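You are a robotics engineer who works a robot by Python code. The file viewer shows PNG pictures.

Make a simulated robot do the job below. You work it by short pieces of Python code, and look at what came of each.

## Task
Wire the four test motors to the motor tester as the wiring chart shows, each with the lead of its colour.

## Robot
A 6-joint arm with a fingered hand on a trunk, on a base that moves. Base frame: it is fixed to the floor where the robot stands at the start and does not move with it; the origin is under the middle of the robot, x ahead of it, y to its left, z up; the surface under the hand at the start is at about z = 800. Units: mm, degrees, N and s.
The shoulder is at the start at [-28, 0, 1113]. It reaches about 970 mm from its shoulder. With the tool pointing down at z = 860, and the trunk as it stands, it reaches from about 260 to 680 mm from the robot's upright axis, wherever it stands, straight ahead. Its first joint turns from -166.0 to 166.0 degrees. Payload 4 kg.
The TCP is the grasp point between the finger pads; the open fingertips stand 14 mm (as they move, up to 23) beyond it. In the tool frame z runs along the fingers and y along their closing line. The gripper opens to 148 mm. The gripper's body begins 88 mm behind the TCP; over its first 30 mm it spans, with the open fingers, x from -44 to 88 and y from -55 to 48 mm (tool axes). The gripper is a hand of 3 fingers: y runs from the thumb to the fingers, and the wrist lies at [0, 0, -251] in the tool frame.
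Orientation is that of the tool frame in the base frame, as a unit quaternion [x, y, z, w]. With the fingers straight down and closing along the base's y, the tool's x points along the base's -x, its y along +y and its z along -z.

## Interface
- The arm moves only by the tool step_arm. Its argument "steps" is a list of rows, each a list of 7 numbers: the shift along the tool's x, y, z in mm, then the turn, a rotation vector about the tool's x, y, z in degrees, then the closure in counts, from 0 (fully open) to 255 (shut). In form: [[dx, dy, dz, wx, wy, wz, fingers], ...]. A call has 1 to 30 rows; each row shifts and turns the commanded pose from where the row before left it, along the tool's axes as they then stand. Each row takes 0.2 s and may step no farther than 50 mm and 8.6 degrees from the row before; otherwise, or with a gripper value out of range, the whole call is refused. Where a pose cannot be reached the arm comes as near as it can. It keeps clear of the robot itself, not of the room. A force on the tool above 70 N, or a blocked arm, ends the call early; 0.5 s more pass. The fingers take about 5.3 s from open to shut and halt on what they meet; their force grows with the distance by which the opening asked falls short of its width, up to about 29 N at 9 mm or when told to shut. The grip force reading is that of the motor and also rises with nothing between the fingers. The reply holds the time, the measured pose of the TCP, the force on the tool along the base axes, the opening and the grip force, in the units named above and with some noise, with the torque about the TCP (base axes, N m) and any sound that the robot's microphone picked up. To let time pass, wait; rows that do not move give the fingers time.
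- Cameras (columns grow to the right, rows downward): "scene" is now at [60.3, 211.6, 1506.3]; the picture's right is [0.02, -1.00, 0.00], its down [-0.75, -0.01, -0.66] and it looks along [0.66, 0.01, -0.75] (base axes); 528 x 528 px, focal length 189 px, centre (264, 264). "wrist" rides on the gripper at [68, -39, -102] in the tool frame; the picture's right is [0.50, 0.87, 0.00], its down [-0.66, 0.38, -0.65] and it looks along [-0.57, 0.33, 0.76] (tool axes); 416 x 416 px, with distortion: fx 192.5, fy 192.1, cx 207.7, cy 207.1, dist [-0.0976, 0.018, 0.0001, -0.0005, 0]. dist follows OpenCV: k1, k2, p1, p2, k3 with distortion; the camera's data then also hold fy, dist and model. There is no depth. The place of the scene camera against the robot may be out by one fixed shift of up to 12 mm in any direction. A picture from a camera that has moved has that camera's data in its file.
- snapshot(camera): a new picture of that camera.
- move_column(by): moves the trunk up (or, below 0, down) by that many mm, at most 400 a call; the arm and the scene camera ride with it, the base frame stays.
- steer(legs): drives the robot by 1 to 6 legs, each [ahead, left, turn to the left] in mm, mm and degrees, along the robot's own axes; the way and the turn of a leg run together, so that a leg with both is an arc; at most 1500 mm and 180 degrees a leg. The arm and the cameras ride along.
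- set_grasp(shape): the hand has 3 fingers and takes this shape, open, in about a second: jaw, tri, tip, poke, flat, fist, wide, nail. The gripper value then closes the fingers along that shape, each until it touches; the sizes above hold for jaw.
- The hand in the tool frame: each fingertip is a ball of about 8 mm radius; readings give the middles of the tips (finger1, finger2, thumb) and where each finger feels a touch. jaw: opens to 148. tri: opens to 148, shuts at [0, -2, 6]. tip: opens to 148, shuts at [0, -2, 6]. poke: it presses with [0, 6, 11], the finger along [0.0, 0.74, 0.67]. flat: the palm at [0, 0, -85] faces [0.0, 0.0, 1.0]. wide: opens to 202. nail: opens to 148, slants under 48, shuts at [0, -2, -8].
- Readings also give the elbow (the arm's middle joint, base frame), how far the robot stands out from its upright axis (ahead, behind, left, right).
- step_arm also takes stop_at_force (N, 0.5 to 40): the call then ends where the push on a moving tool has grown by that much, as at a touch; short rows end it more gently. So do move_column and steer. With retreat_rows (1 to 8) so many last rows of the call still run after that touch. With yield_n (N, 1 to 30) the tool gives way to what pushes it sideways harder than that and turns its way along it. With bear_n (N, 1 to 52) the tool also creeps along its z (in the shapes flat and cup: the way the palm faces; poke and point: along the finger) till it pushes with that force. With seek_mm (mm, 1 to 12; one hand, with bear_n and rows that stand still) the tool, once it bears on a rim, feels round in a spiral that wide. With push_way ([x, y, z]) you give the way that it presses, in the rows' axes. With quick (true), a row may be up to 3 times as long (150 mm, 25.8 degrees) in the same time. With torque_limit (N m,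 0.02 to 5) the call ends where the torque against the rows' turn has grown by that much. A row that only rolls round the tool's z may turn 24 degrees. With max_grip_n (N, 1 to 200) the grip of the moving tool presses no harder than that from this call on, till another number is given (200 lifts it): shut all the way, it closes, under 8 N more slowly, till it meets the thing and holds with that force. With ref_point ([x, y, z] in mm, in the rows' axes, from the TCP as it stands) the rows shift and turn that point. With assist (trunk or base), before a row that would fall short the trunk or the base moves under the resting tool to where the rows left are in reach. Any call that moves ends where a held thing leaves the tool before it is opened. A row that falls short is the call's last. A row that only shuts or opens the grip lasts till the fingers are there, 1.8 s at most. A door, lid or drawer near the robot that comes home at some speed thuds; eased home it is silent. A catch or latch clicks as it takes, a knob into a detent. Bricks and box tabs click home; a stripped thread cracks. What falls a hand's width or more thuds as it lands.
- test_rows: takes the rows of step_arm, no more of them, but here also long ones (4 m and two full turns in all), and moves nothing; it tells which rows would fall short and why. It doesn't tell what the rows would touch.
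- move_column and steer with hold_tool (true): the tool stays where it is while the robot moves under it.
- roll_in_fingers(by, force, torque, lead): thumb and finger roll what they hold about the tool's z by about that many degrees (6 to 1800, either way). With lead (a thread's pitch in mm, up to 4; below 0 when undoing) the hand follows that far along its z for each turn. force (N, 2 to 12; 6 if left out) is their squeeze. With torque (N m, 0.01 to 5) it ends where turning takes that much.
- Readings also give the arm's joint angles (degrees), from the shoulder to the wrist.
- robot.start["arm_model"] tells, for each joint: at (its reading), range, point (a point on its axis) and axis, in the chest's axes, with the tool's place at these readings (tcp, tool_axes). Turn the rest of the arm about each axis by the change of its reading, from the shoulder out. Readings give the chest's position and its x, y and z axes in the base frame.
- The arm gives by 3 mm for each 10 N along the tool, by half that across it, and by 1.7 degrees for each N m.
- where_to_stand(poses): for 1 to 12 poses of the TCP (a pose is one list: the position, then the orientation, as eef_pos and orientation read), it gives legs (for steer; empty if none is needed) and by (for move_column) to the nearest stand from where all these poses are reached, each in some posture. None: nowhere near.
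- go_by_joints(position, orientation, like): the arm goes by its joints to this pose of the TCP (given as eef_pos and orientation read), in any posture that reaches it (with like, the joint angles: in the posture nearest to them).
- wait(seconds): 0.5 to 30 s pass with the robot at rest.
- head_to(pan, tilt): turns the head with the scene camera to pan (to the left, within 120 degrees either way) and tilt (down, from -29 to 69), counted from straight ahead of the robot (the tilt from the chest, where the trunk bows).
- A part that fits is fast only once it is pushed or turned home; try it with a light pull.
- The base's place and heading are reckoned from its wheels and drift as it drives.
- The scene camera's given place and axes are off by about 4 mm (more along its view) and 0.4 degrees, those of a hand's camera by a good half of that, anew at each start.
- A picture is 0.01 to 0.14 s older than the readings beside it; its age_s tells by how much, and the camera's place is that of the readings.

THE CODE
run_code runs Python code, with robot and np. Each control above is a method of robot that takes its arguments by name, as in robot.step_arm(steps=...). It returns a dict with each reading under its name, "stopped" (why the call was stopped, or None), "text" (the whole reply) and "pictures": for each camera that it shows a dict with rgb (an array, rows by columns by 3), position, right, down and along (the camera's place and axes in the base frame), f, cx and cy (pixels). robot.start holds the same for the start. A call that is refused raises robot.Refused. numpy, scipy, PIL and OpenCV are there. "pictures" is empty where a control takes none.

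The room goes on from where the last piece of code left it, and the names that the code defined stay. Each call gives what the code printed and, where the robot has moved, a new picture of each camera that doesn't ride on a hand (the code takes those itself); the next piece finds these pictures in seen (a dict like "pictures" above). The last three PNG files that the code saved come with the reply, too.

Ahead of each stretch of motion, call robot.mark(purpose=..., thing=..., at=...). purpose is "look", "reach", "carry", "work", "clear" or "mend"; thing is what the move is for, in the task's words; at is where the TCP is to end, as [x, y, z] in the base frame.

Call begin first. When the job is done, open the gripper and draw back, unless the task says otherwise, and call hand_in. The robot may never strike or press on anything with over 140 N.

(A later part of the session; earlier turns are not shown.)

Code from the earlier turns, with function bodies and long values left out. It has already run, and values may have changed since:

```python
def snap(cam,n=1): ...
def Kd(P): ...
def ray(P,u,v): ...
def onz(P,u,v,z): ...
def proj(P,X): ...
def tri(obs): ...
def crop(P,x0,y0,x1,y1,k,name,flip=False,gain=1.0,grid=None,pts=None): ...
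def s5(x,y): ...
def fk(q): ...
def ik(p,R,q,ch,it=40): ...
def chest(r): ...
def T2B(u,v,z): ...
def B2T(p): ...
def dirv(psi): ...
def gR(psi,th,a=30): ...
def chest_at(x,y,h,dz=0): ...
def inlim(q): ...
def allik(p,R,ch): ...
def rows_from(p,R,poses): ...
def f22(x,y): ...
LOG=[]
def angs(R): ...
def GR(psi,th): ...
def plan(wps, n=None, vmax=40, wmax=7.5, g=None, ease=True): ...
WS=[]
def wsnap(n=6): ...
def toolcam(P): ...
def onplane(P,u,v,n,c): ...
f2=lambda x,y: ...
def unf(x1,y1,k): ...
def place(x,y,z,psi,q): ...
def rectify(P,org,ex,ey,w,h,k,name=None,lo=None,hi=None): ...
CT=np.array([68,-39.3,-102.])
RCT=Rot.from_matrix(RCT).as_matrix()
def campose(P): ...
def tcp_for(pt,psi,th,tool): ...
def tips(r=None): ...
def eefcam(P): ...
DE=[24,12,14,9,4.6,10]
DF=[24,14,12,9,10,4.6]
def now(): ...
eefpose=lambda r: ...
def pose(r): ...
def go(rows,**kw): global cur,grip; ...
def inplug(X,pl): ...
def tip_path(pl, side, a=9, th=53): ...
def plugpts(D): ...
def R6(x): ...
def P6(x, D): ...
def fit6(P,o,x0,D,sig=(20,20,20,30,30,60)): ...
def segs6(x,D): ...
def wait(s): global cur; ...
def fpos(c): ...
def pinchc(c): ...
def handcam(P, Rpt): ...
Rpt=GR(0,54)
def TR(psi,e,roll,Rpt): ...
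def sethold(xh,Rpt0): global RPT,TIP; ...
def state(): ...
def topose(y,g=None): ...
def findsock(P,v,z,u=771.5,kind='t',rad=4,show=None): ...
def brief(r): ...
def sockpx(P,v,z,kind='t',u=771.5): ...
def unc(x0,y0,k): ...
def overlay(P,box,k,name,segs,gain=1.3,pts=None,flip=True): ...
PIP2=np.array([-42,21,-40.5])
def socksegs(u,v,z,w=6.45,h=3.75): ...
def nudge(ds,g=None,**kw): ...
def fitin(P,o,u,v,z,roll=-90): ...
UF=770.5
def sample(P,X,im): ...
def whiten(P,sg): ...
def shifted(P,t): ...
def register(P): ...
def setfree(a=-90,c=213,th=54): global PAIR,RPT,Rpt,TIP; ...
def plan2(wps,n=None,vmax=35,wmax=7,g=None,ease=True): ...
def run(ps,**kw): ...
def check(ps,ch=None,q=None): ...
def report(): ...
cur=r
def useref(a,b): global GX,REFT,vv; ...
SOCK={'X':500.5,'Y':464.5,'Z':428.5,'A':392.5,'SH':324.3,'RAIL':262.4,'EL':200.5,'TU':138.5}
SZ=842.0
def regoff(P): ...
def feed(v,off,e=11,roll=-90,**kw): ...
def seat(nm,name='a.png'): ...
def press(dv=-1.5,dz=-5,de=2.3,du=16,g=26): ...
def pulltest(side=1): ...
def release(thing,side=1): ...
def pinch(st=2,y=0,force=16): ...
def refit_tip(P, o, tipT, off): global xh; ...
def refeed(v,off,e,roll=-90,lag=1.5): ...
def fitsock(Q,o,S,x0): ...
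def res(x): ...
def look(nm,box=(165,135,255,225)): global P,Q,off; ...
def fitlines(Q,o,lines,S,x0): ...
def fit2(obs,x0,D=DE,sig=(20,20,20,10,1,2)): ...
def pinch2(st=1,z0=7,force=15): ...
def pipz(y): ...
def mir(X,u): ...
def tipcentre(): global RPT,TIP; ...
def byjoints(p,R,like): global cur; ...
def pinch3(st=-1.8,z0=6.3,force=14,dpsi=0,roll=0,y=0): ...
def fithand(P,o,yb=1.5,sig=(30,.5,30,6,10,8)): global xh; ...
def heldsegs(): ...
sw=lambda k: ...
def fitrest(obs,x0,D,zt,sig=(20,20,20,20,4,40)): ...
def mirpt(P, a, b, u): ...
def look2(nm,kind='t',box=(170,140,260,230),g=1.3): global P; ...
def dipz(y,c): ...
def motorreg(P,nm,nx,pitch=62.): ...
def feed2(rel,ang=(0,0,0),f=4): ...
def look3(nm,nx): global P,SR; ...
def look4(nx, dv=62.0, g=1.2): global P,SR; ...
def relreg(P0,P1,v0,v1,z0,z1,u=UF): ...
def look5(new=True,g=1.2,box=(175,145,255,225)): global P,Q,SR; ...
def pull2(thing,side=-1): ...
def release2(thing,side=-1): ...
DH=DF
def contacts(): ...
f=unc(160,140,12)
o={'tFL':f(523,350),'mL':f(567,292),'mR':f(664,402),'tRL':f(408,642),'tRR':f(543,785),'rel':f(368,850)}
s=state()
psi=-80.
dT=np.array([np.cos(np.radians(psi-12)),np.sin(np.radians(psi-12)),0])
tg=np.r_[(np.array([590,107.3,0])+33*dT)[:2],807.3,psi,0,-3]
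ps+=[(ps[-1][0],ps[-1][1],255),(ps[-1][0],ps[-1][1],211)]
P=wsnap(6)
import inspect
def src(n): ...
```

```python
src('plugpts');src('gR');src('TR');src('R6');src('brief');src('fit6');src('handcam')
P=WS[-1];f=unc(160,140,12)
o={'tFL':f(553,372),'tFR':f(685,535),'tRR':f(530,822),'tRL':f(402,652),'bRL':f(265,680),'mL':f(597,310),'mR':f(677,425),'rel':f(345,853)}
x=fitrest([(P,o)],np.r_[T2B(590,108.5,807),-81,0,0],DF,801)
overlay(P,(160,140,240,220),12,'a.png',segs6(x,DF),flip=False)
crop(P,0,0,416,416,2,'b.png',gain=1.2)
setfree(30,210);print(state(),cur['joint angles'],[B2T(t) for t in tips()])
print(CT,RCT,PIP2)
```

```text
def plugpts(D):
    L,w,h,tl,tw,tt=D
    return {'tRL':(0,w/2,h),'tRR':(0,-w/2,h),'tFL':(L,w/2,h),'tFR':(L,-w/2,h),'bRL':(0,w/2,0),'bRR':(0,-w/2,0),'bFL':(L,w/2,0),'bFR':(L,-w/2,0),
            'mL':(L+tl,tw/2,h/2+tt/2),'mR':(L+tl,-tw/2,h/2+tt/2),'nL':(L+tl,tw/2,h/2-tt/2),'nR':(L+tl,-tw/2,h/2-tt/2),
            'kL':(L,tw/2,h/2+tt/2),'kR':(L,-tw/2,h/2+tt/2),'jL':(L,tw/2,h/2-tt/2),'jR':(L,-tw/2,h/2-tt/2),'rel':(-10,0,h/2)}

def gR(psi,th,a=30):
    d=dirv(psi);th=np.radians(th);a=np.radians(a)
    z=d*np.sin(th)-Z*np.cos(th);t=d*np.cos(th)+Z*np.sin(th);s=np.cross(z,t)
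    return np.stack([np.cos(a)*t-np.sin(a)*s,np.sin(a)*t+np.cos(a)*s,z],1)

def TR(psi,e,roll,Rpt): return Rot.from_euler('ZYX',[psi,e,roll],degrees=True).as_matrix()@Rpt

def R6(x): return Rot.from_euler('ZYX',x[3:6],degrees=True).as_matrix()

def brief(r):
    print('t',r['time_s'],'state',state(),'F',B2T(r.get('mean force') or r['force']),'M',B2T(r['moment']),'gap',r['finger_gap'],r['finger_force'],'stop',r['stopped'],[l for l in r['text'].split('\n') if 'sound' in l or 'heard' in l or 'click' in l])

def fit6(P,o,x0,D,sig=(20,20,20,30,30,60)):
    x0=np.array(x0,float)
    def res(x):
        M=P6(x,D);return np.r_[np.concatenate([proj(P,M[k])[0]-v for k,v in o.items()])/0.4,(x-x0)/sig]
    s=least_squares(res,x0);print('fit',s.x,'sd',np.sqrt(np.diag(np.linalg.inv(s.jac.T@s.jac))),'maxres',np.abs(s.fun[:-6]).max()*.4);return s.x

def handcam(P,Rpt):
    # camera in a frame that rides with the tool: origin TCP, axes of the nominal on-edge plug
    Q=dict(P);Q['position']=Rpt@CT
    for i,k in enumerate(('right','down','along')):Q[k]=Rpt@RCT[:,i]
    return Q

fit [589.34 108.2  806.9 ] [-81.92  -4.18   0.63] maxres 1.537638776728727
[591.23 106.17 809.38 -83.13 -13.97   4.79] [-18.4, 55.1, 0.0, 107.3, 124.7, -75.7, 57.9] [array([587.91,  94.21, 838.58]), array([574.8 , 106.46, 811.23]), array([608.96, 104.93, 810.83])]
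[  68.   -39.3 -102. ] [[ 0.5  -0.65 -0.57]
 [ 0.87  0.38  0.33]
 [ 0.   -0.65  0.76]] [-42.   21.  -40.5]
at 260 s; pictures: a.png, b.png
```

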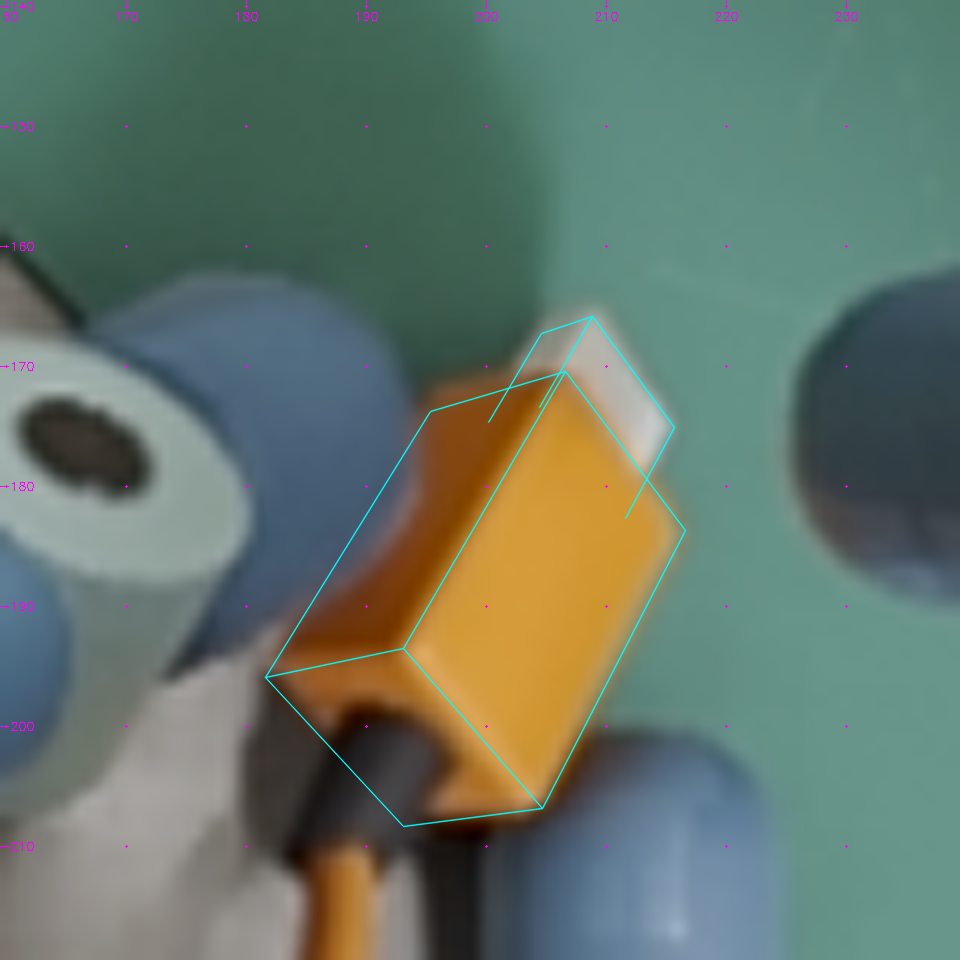

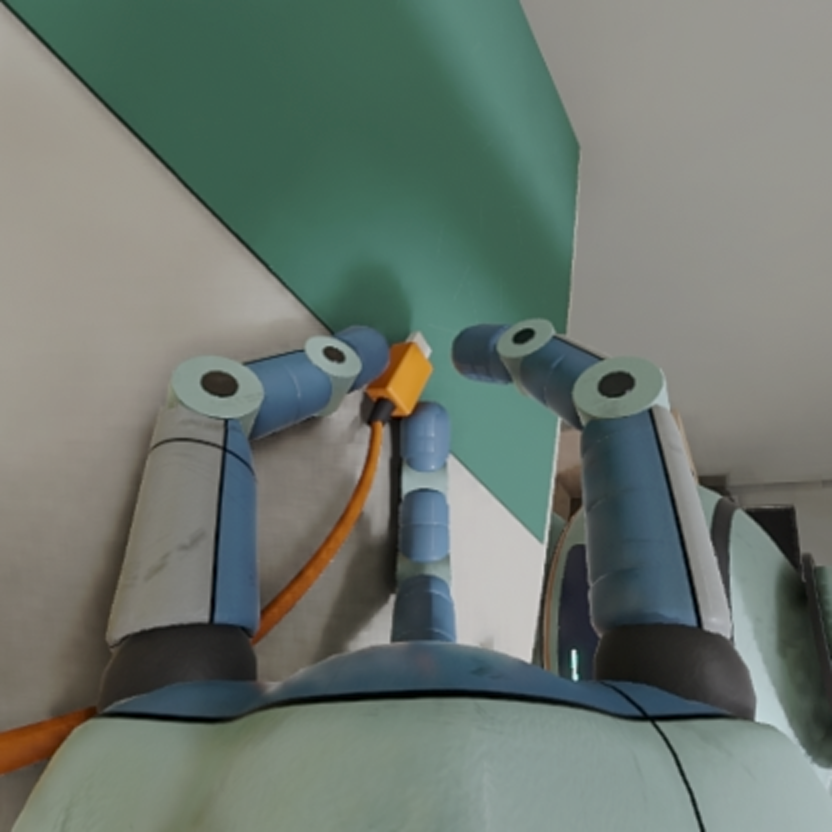

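```python
P=wsnap(10)
crop(P,170,155,230,215,16,'a.png',gain=1.4,grid=5)
print([B2T(onz(P,np.array(q)/2-.25,801)) for q in [(100,102),(200,200),(300,300),(330,330),(455,457),(540,540)]])
print(cur['fingertips'],cur.get('touch'),fpos(211))
for r in LOG[-8:]:
    print(r['time_s'],r['finger_gap'],[B2T(t).round(1).tolist() for t in tips(r)],r['fingertips'],r.get('touch'),B2T(r['force']))
```

```text
Traceback (most recent call last):
  File "code192", line 3, in <module>
    print([B2T(onz(P,np.array(q)/2-.25,801)) for q in [(100,102),(200,200),(300,300),(330,330),(455,457),(540,540)]])
               ~~~^^^^^^^^^^^^^^^^^^^^^^^^^
TypeError: onz() missing 1 required positional argument: 'z'
at 260 s; pictures: a.png
```

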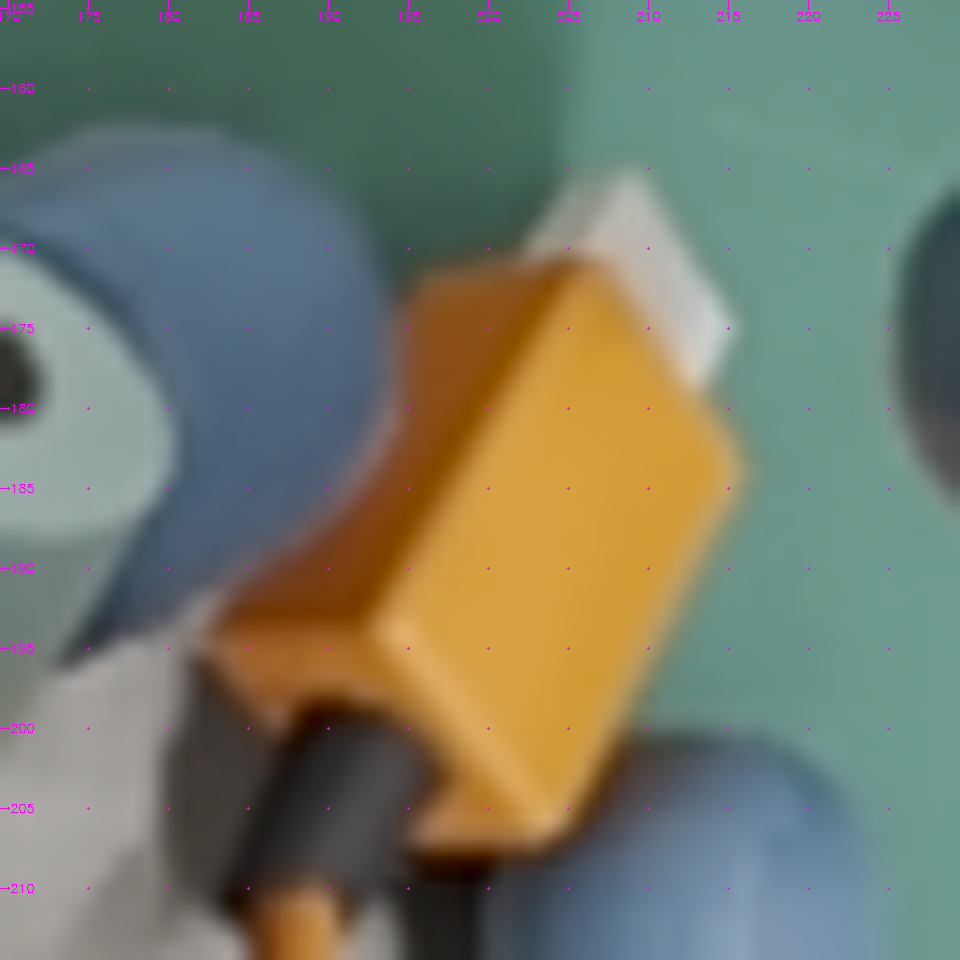

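```python
print([B2T(onz(P,*(np.array(q)/2-.25),801)) for q in [(100,102),(200,200),(300,300),(330,330),(455,457),(540,540)]])
print(cur['fingertips'],cur.get('touch'),fpos(211))
f=unc(170,155,16)
o={'tFL':f(585,252),'tFR':f(752,465),'tRR':f(553,850),'tRL':f(372,628),'bRL':f(190,642),'bFL':f(418,275),'mL':f(632,168),'mR':f(742,325),'nL':f(572,178),'rel':f(305,893)}
x=fitrest([(P,o)],np.r_[T2B(590,108.5,807),-81,0,0],DF,801,sig=(20,20,20,20,8,40))
x2=fit2([(P,o)],np.r_[T2B(590,108.5,807),-81,0,0],DF,sig=(20,20,20,20,8,40))
x3=fit2([(P,o)],np.r_[T2B(590,108.5,807),-81,0,0],DF,sig=(20,20,20,20,.3,.3))
overlay(P,(170,155,230,215),16,'a.png',segs6(x,DF),flip=False)
for r in LOG[-10:]:
    print(r['time_s'],r['finger_gap'],[B2T(t).round(1).tolist() for t in tips(r)],r['fingertips'],r.get('touch'),B2T(r['force']))
```

```text
[array([701.85,  98.39, 801.  ]), array([672.  ,  97.88, 801.  ]), array([633.22,  97.79, 801.  ]), array([619.22,  97.75, 801.  ]), array([538.03,  98.37, 801.  ]), array([438.86,  97.22, 801.  ])]
[[18.3, 10.7, 6.1], [-14.4, 10.4, 5.4], [-0.2, -20.7, 5.8]] [None, [-35.9, 15.8, -6.9], None] [[ 17.99  10.38   5.6 ]
 [-17.99  10.38   5.6 ]
 [  0.   -20.77   6.  ]]
fit [589.87 108.11 807.21] [-81.49  -4.81   3.61] maxres 1.7058657146890823
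fit [588.04 105.95 804.62] [-80.55  -6.35   3.75] sd [0.59 1.08 1.1  0.57 0.8  1.07] maxres 1.630494518778221
fit [592.35 110.93 811.06] [-83.49  -0.98   0.4 ] sd [0.39 0.73 0.69 0.38 0.27 0.29] maxres 1.8608056587900137
239.1 19.6 [[751.1, 311.2, 838.3], [750.7, 319.1, 828.6], [753.0, 321.1, 851.2]] [[2.5, 2.4, -1.0], [-7.9, 7.9, 3.3], [0.4, -13.3, 2.8]] [[-1.7, 3.3, 6.0], [-6.8, 2.6, 1.9], [-1.7, -9.0, 4.2]] [2.58 1.09 2.7 ]
240.8 25.1 [[735.6, 266.1, 860.6], [720.2, 293.0, 848.6], [730.7, 291.3, 881.4]] [[15.9, 8.7, 4.8], [-17.3, 9.8, 5.2], [-0.1, -20.1, 5.9]] None [-0.8   0.58  1.  ]
245.3 27.9 [[595.0, -1.8, 847.6], [579.3, 19.9, 821.8], [615.4, 15.4, 821.0]] [[19.2, 11.3, 6.2], [-17.9, 10.3, 5.2], [0.1, -21.2, 6.3]] None [-0.02 -0.1   0.5 ]
246.4 23.9 [[595.2, -0.3, 831.6], [582.3, 11.9, 815.0], [611.3, 8.9, 812.3]] [[11.7, 6.2, 2.9], [-12.4, 8.7, 4.1], [0.1, -17.8, 5.3]] [None, [-10.5, 3.7, 3.5], None] [-1.03 -0.5   1.  ]
247.9 27.5 [[592.3, -7.5, 837.7], [575.8, 14.3, 809.6], [612.9, 10.0, 810.6]] [[19.3, 11.5, 5.7], [-19.9, 10.5, 6.2], [-0.3, -21.4, 5.7]] [None, None, [-5.6, -23.0, 14.5]] [-0.02 -0.1   1.5 ]
250.4 16.5 [[594.2, 6.9, 824.6], [582.3, 10.6, 816.1], [607.6, 8.2, 812.4]] [[3.0, 2.0, 0.3], [-10.2, 8.6, 3.4], [-0.5, -15.1, 5.2]] [None, [-8.1, 3.1, 3.5], [-2.1, -9.9, 4.1]] [-0.01  0.92  1.7 ]
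252.7 14.7 [[561.7, 100.7, 825.5], [549.6, 104.5, 816.5], [575.7, 100.1, 812.7]] [[4.3, 2.5, 0.0], [-8.3, 10.4, 4.6], [-0.5, -15.1, 5.2]] [None, [-6.1, 4.7, 4.4], [-1.8, -10.5, 6.0]] [-0.13  0.84  2.5 ]
254.5 25.3 [[562.0, 91.1, 837.3], [548.5, 109.0, 810.2], [582.5, 99.0, 810.2]] [[17.6, 9.6, 6.4], [-17.6, 10.4, 5.6], [-0.1, -20.5, 5.9]] None [ 0.17 -0.14  0.6 ]
256.2 18.3 [[559.7, 96.3, 827.5], [548.0, 104.1, 815.4], [573.4, 94.6, 812.3]] [[6.4, 3.6, 1.9], [-11.2, 9.1, 3.9], [0.2, -15.6, 5.7]] [None, [-8.8, 4.4, 4.5], [-1.7, -10.3, 5.1]] [-0.49  0.1   0.3 ]
259.5 25.2 [[587.9, 94.2, 838.6], [574.8, 106.5, 811.2], [609.0, 104.9, 810.8]] [[18.3, 10.7, 6.1], [-14.4, 10.4, 5.4], [-0.2, -20.7, 5.8]] [None, [-35.9, 15.8, -6.9], None] [ 1.8  -2.12  7.3 ]
at 260 s; pictures: a.png
```

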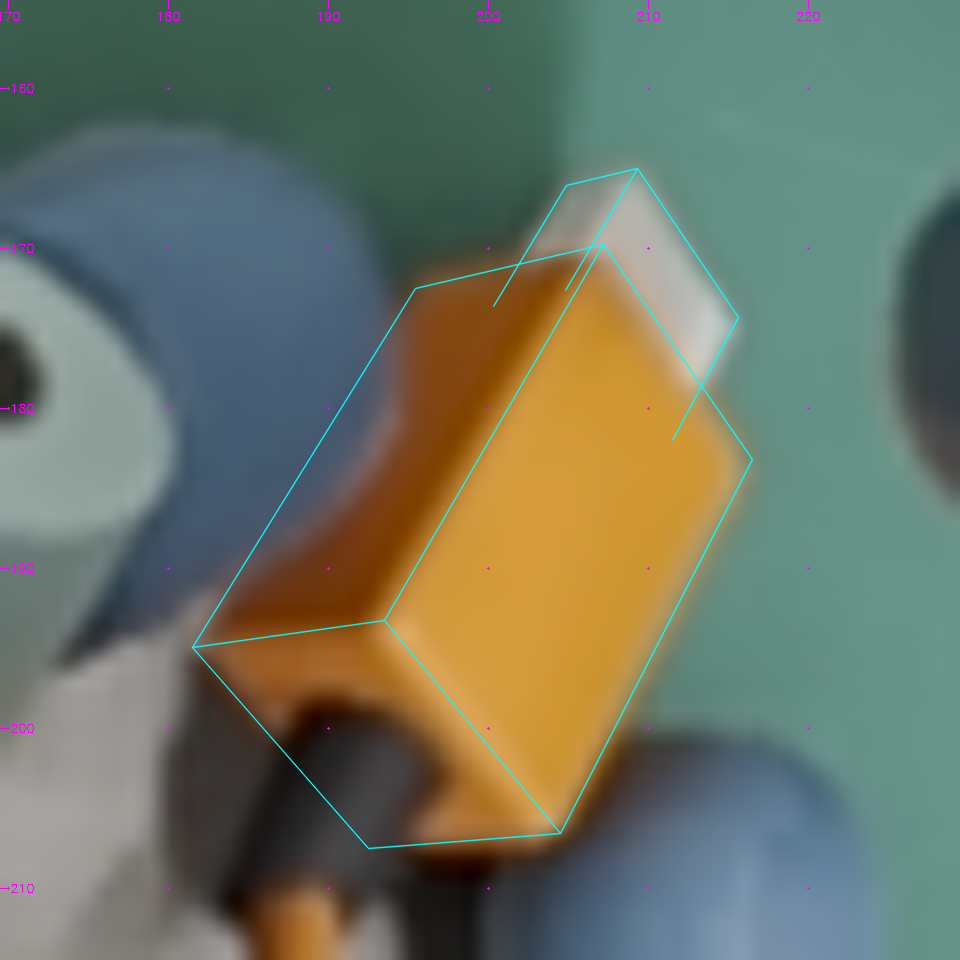

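```python
p,R=pose(cur);print('touch raw',B2T(p+R@cur['touch'][1]))
pl=np.r_[T2B(590,108.3,801),-81.5]
setfree(30,211)
robot.mark(purpose='reach',thing='orange lead, motor plug',at=topose([590.6,107.3,809.2,-83,-5,0])[0].tolist())
ps=[topose(y,211) for y in ([591,106.6,810.2,-83,-10.5,2.5],[590.7,107.2,810,-83,-6.5,.5],[590.6,107.3,809.2,-83,-5,0])]
check(ps);r=run(ps);report();print(r['fingertips'],[B2T(t) for t in tips()])
P=wsnap(6);overlay(P,(170,155,230,215),16,'a.png',segs6(x,DF),flip=False)
```

```text
touch raw [561.49 124.79 799.85]
n 3 qmin [-17.  50. 108. 126. -73.  50.] qmax [-16.  53. 110. 127. -68.  55.] dq 3.0 step 0.8 4.47
t 260.7 state [590.18 105.94 808.25 -83.02  -4.98   0.15] F [ 1.17 -2.19  6.3 ] M [-0.03  0.14  0.06] gap 26.2 0.0 stop None []
tips [[18.9, -0.3, 34.2], [1.8, -19.3, 5.8], [2.7, 18.1, 7.2]] F [2.1 1.3 6.3]
  touch 1 [  1.4 -22.7  -2.8] rel [-0.4 -3.4 -8.7]
[[18.3, 10.7, 6.1], [-19.8, 11.2, 6.5], [-0.2, -20.7, 5.8]] [array([588.55,  89.49, 835.16]), array([570.66, 107.65, 806.84]), array([607.94, 104.46, 808.17])]
at 261 s; pictures: scene, a.png
```

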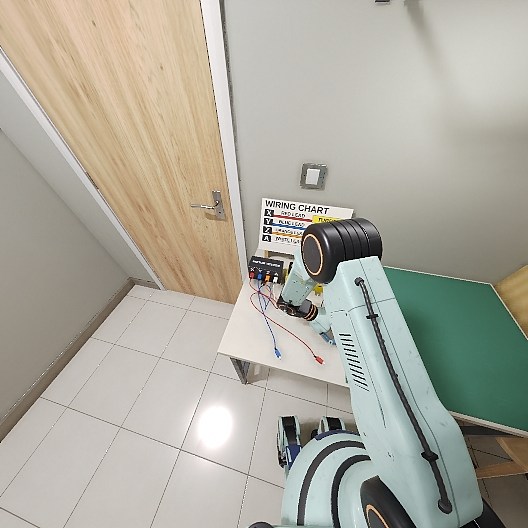

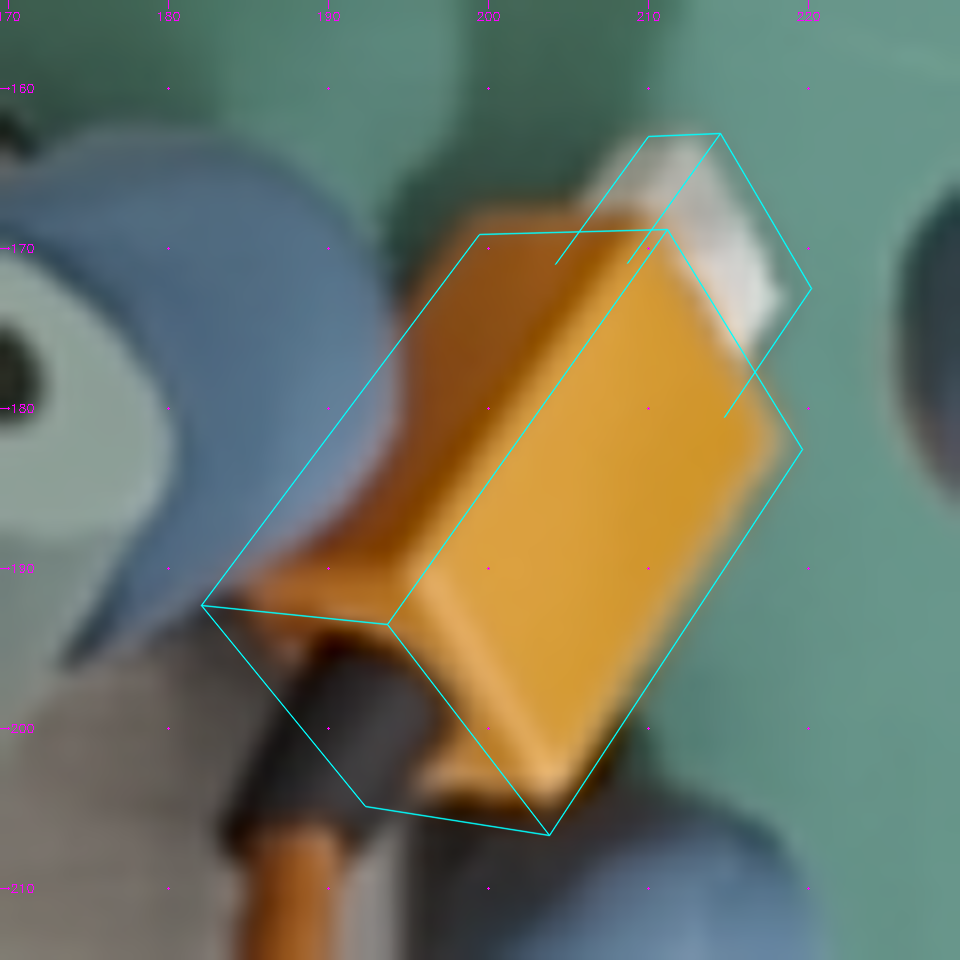

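```python
P0=WS[-2];o0=dict(o);P=WS[-1]
o={'tFL':f(645,200),'tFR':f(785,447),'tRR':f(555,808),'tRL':f(400,578),'bRL':f(228,590),'bFL':f(460,208),'mL':f(695,132),'mR':f(788,297),'nL':f(628,138),'rel':f(305,828)}
x1=fitrest([(P,o)],np.r_[T2B(590,108.5,807),-81,0,0],DF,800.5,sig=(20,20,20,20,8,40))
x2=fit2([(P,o)],np.r_[T2B(590,108.5,807),-81,0,0],DF,sig=(20,20,20,20,8,40))
x3=fit2([(P,o),(P0,o0)],np.r_[T2B(590,108.5,807),-81,0,0],DF,sig=(20,20,20,20,8,40))
overlay(P,(170,155,230,215),16,'a.png',segs6(x3,DF),flip=False)
crop(P,0,0,416,416,2,'b.png',gain=1.2)
```

```text
fit [589.89 106.22 807.08] [-83.93   1.12   2.86] maxres 1.6248893877587705
fit [587.99 104.5  804.47] [-83.07  -0.09   3.21] sd [0.69 0.93 1.16 0.58 0.78 1.07] maxres 1.5309631402811021
fit [586.92 104.08 803.03] [-81.09  -4.29   3.44] sd [0.34 0.53 0.6  0.37 0.5  0.77] maxres 2.1938464748708384
at 261 s; pictures: a.png, b.png
```

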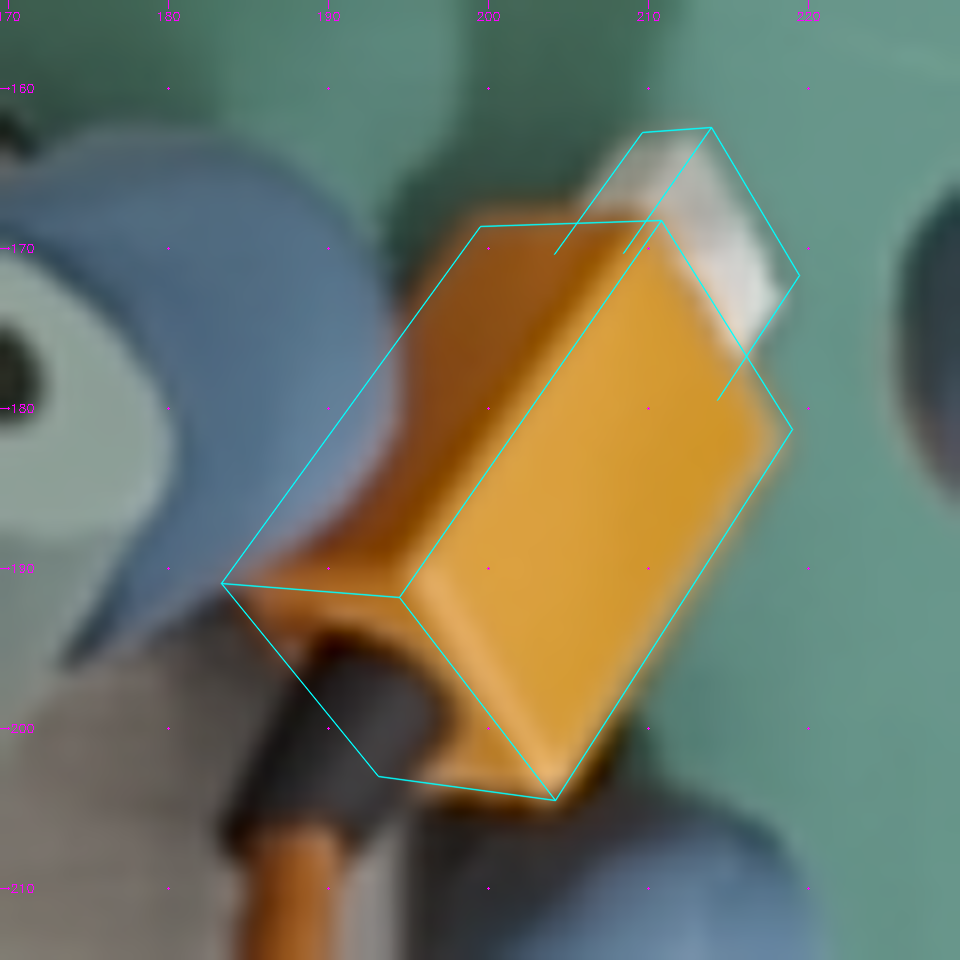

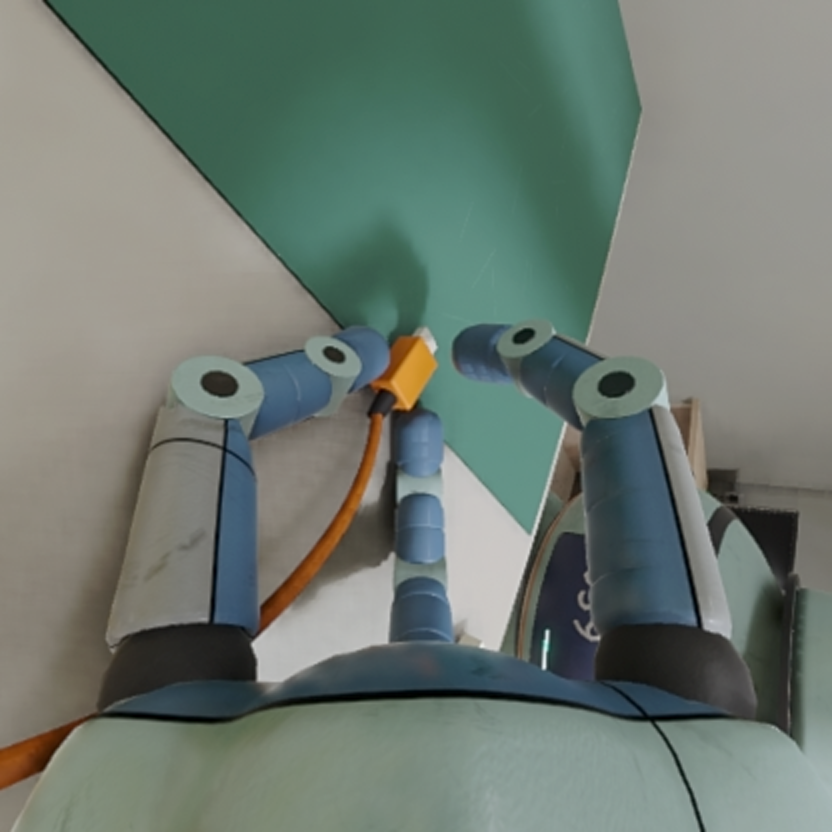

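```python
pl=np.r_[T2B(589.9,106.2,801),-84]
s=state()
ps=[topose(s+d,g) for d,g in [((0,-.4,.5,-.5,0,-1.5),211),((0,-.8,.1,-1,0,-1.5),217),((0,-1,-.7,-1,0,-1.2),223),((0,-1,-1.1,-1,0,-.6),229),((0,-1,-1.1,-1,0,-.6),255),((0,-1,-1.1,-1,0,-.6),255)]]
check(ps);r=run(ps,max_grip_n=10);report();print(r['fingertips'],[B2T(t) for t in tips()])
P=wsnap(8);crop(P,170,145,230,205,16,'a.png',gain=1.4,grid=5)
```

```text
n 6 qmin [-15.  50. 109. 128. -68.  48.] qmax [-15.  50. 109. 129. -68.  50.] dq 1.0 step 0.8 1.62
t 262.0 state [590.55 105.48 805.31 -84.19  -4.89  -0.42] F [ 0.18 -0.37 -0.41] M [ 0.01 -0.02  0.  ] gap 20.5 9.2 stop None []
tips [[5.0, 1.1, 22.3], [1.9, -13.2, 12.5], [0.6, 13.9, 7.4]] F [ 0.8 -0.2  0.1]
  touch 0 [ 8.5 -1.9 13.8] rel [ 3.6 -3.  -8.5]
  touch 1 [ 0.9 -6.9 10.7] rel [-1.   6.3 -1.8]
  touch 2 [1.2 8.  8.6] rel [ 0.6 -5.9  1.2]
[[6.4, 3.4, 0.2], [-9.4, 10.7, 2.8], [-0.1, -15.3, 4.1]] [array([590.47, 101.15, 823.3 ]), array([576.58, 105.64, 813.46]), array([603.71, 104.13, 808.36])]
at 262 s; pictures: scene, a.png
```

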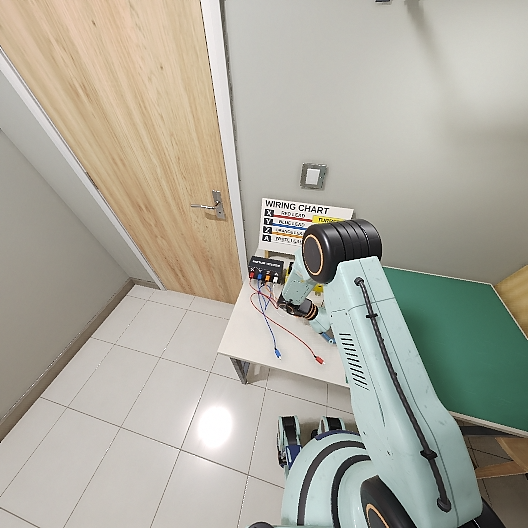

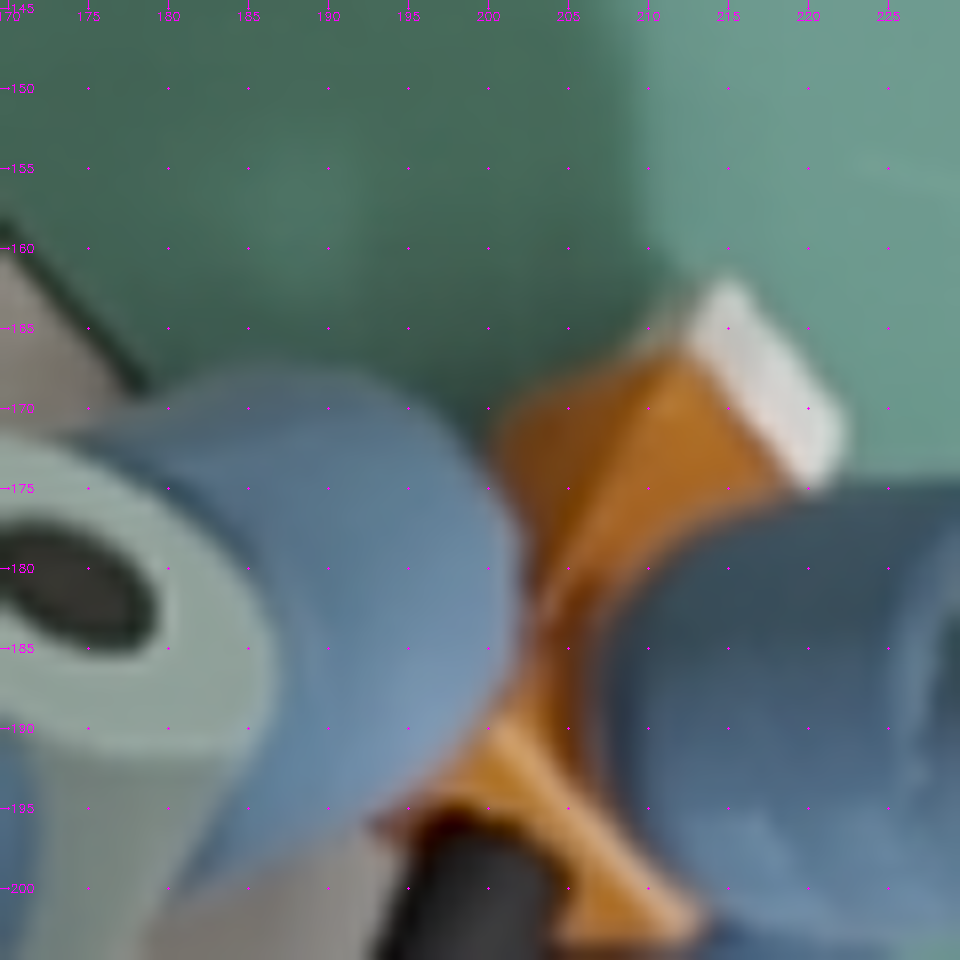

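```python
f=unc(170,145,16)
o={'tFL':f(672,342),'tRL':f(490,712),'bRL':f(355,825),'mL':f(730,268),'mR':f(858,420),'nL':f(668,295),'tRR':f(712,935),'bFL':f(510,402)}
fithand(P,o,sig=(30,.5,30,10,10,15));contacts()
overlay(P,(170,150,235,215),15,'a.png',heldsegs(),flip=False);print(state())
```

```text
fit [ -2.82   0.05  -3.36   2.09  11.9  -13.27] sd [0.44 0.43 0.67 0.47 0.51 1.03] maxres 2.2908239030077198
tips [[4.4, 0.3, 5.7], [0.6, -14.0, -3.9], [-1.2, 13.2, -8.7]] touch [[7.3, -2.7, -3.1], [-0.6, -7.6, -5.6], [-0.5, 7.3, -7.5]]
in plug: tips [[6.1, -3.2, 11.2], [3.9, -14.5, -2.1], [4.0, 13.1, -0.6]] touch [[10.6, -4.3, 2.6], [3.3, -7.9, -2.4], [4.3, 7.0, -0.7]]
[588.49  74.91 809.58 -82.21   7.02 -13.87]
at 262 s; pictures: a.png
```

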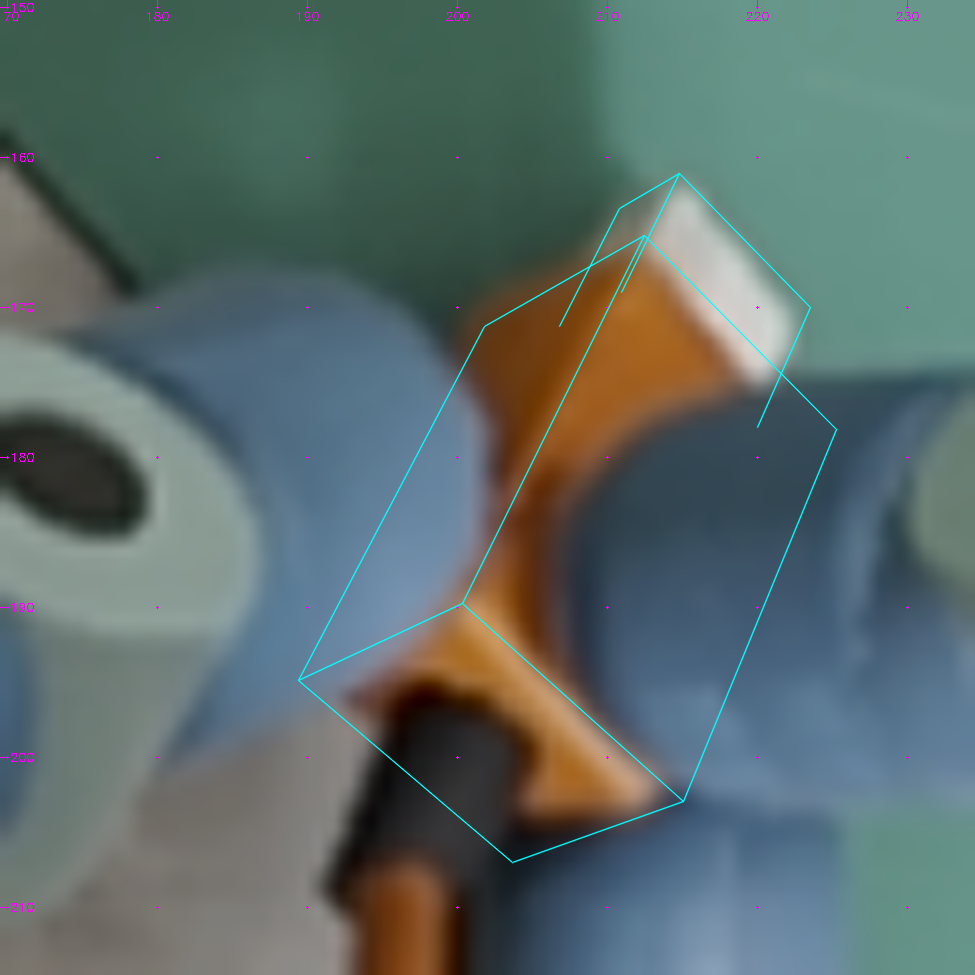

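```python
print('bias',Rpt@(RCT[:,0]*1.5-RCT[:,1]*.5),Rpt@CT)
for yb in (0,-1.5,-3):
    fithand(P,o,yb=yb,sig=(30,.5,30,10,10,15));contacts();print(state())
fithand(P,o,yb=-1.5,sig=(30,.5,30,10,10,15))
overlay(P,(170,150,235,215),15,'a.png',heldsegs(),flip=False)
S=snap('scene',6);crop(S,215,240,375,400,6,'b.png',gain=1.2)
print(SOCK,SZ,UF)
```

```text
bias [ 1.14 -0.42  1.01] [-59.46  68.03  91.7 ]
fit [ -1.79  -1.05  -4.93   2.7   11.3  -13.12] sd [0.44 0.43 0.67 0.48 0.53 1.05] maxres 2.0232531765785495
tips [[4.4, 0.3, 5.7], [0.6, -14.0, -3.9], [-1.2, 13.2, -8.7]] touch [[7.3, -2.7, -3.1], [-0.6, -7.6, -5.6], [-0.5, 7.3, -7.5]]
in plug: tips [[4.9, -2.4, 12.7], [2.5, -13.7, -0.6], [2.8, 13.9, 1.0]] touch [[9.3, -3.5, 4.1], [1.9, -7.1, -0.9], [3.0, 7.8, 0.8]]
[587.6   73.82 808.44 -81.6    6.43 -13.77]
fit [ -0.74  -2.18  -6.54   3.32  10.69 -12.97] sd [0.45 0.44 0.68 0.49 0.54 1.08] maxres 1.7581403478884
tips [[4.4, 0.3, 5.7], [0.6, -14.0, -3.9], [-1.2, 13.2, -8.7]] touch [[7.3, -2.7, -3.1], [-0.6, -7.6, -5.6], [-0.5, 7.3, -7.5]]
in plug: tips [[3.8, -1.6, 14.3], [1.1, -12.9, 1.0], [1.7, 14.7, 2.5]] touch [[8.1, -2.8, 5.6], [0.6, -6.3, 0.8], [1.8, 8.6, 2.4]]
[586.7   72.71 807.29 -80.98   5.83 -13.67]
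fit [  0.33  -3.32  -8.18   3.96  10.06 -12.82] sd [0.45 0.44 0.68 0.49 0.55 1.1 ] maxres 1.5290237876282902
tips [[4.4, 0.3, 5.7], [0.6, -14.0, -3.9], [-1.2, 13.2, -8.7]] touch [[7.3, -2.7, -3.1], [-0.6, -7.6, -5.6], [-0.5, 7.3, -7.5]]
in plug: tips [[2.7, -0.8, 15.9], [-0.3, -12.0, 2.7], [0.6, 15.5, 4.2]] touch [[6.9, -2.0, 7.2], [-0.7, -5.4, 2.4], [0.7, 9.5, 4.0]]
[585.78  71.58 806.11 -80.35   5.21 -13.57]
fit [ -0.74  -2.18  -6.54   3.32  10.69 -12.97] sd [0.45 0.44 0.68 0.49 0.54 1.08] maxres 1.7581403478884
tips [[4.4, 0.3, 5.7], [0.6, -14.0, -3.9], [-1.2, 13.2, -8.7]] touch [[7.3, -2.7, -3.1], [-0.6, -7.6, -5.6], [-0.5, 7.3, -7.5]]
{'X': 500.5, 'Y': 464.5, 'Z': 428.5, 'A': 392.5, 'SH': 324.3, 'RAIL': 262.4, 'EL': 200.5, 'TU': 138.5} 842.0 770.5
at 262 s; pictures: a.png, b.png
```

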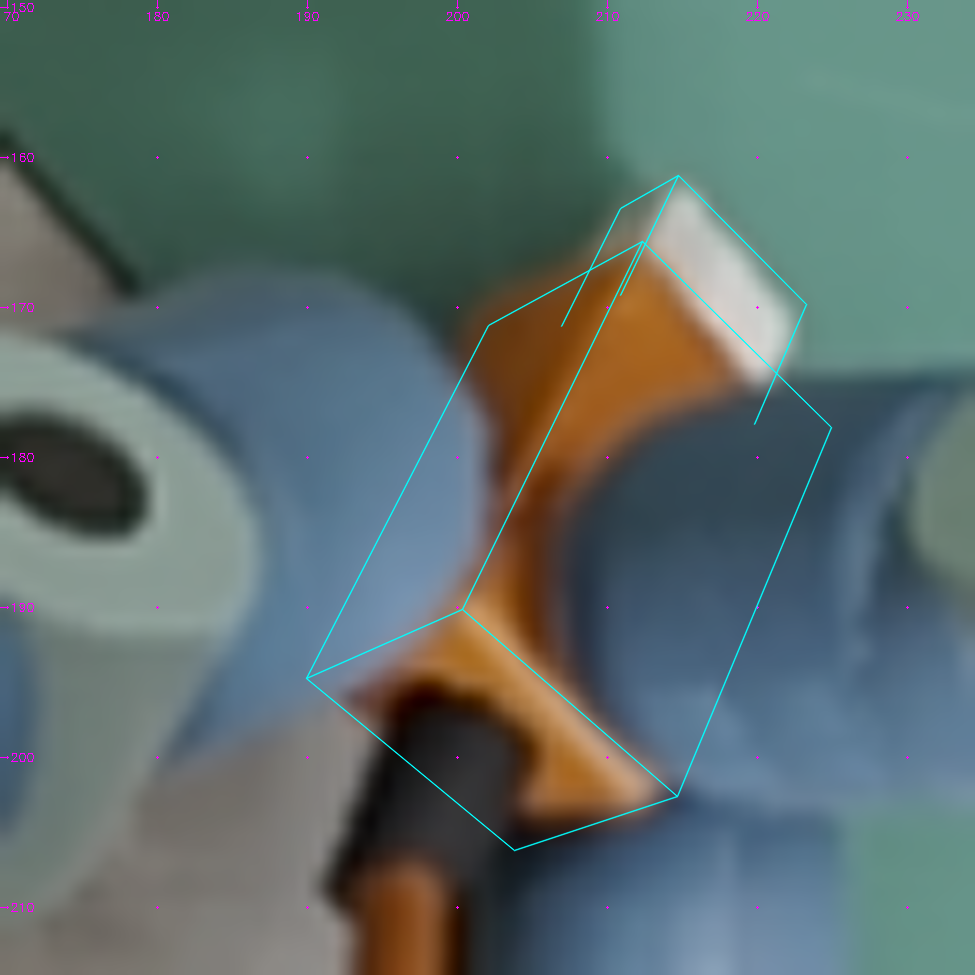

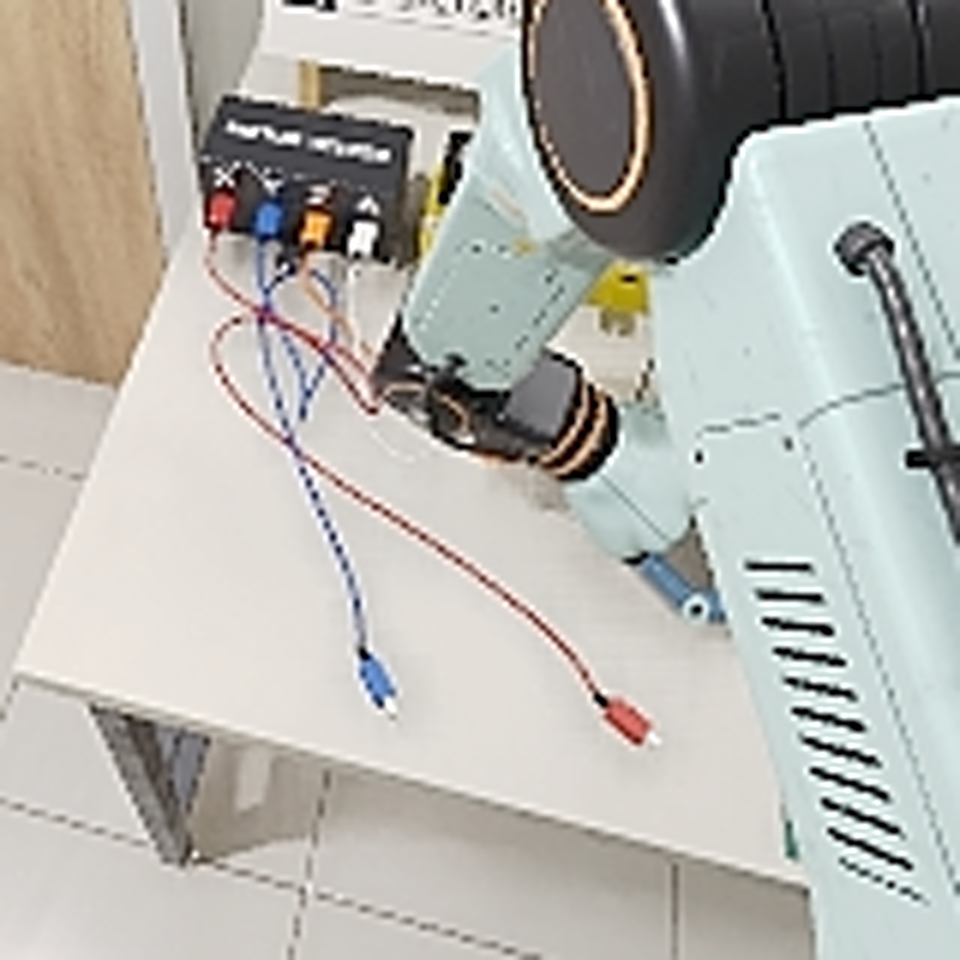

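```python
fithand(P,o,yb=-.8,sig=(30,.5,30,10,10,15))
wps=[[587.5,74,822,-81,6,-13],[612,88,848,-72,7,-12],[668,160,868,-40,7,-8],[722,235,864,-3,4,-3],[748,260,850,11,1,0],[UF-11,264,845.5,12,0,0]]
ps=plan2(wps,g=255,vmax=26,wmax=6.5);check(ps)
robot.mark(purpose='carry',thing='orange lead, plug to RAIL motor',at=ps[-1][0].tolist())
r=run(ps);print(r['fingertips'],r.get('touch'),r['joint angles'])
P=wsnap(8);crop(P,170,145,230,205,16,'a.png',gain=1.4,grid=5);crop(P,0,0,416,416,2,'b.png',gain=1.2)
```

```text
fit [ -1.24  -1.65  -5.79   3.03  10.98 -13.04] sd [0.45 0.44 0.68 0.48 0.53 1.06] maxres 1.881543772105573
tips [[4.4, 0.3, 5.7], [0.6, -14.0, -3.9], [-1.2, 13.2, -8.7]] touch [[7.3, -2.7, -3.1], [-0.6, -7.6, -5.6], [-0.5, 7.3, -7.5]]
n 18 qmin [-27.  38. 110.  23. -73.  49.] qmax [-14.  49. 137. 128. -61.  76.] dq 10.0 step 21.7 6.26
t 266.1 state [759.83 264.88 847.42  11.84  -0.02   0.1 ] F [-0.4  -0.43 -0.2 ] M [-0.02  0.   -0.03] gap 18.1 7.5 stop None []
[[6.4, 4.2, 2.9], [-10.5, 9.2, 4.1], [-0.1, -15.0, 5.0]] [[-0.3, 1.3, 4.5], [-7.6, 4.9, 3.8], [-1.8, -10.3, 5.3]] [-14.4, 45.1, 0.0, 134.0, 23.2, -72.4, 76.1]
at 266 s; pictures: scene, a.png, b.png
```

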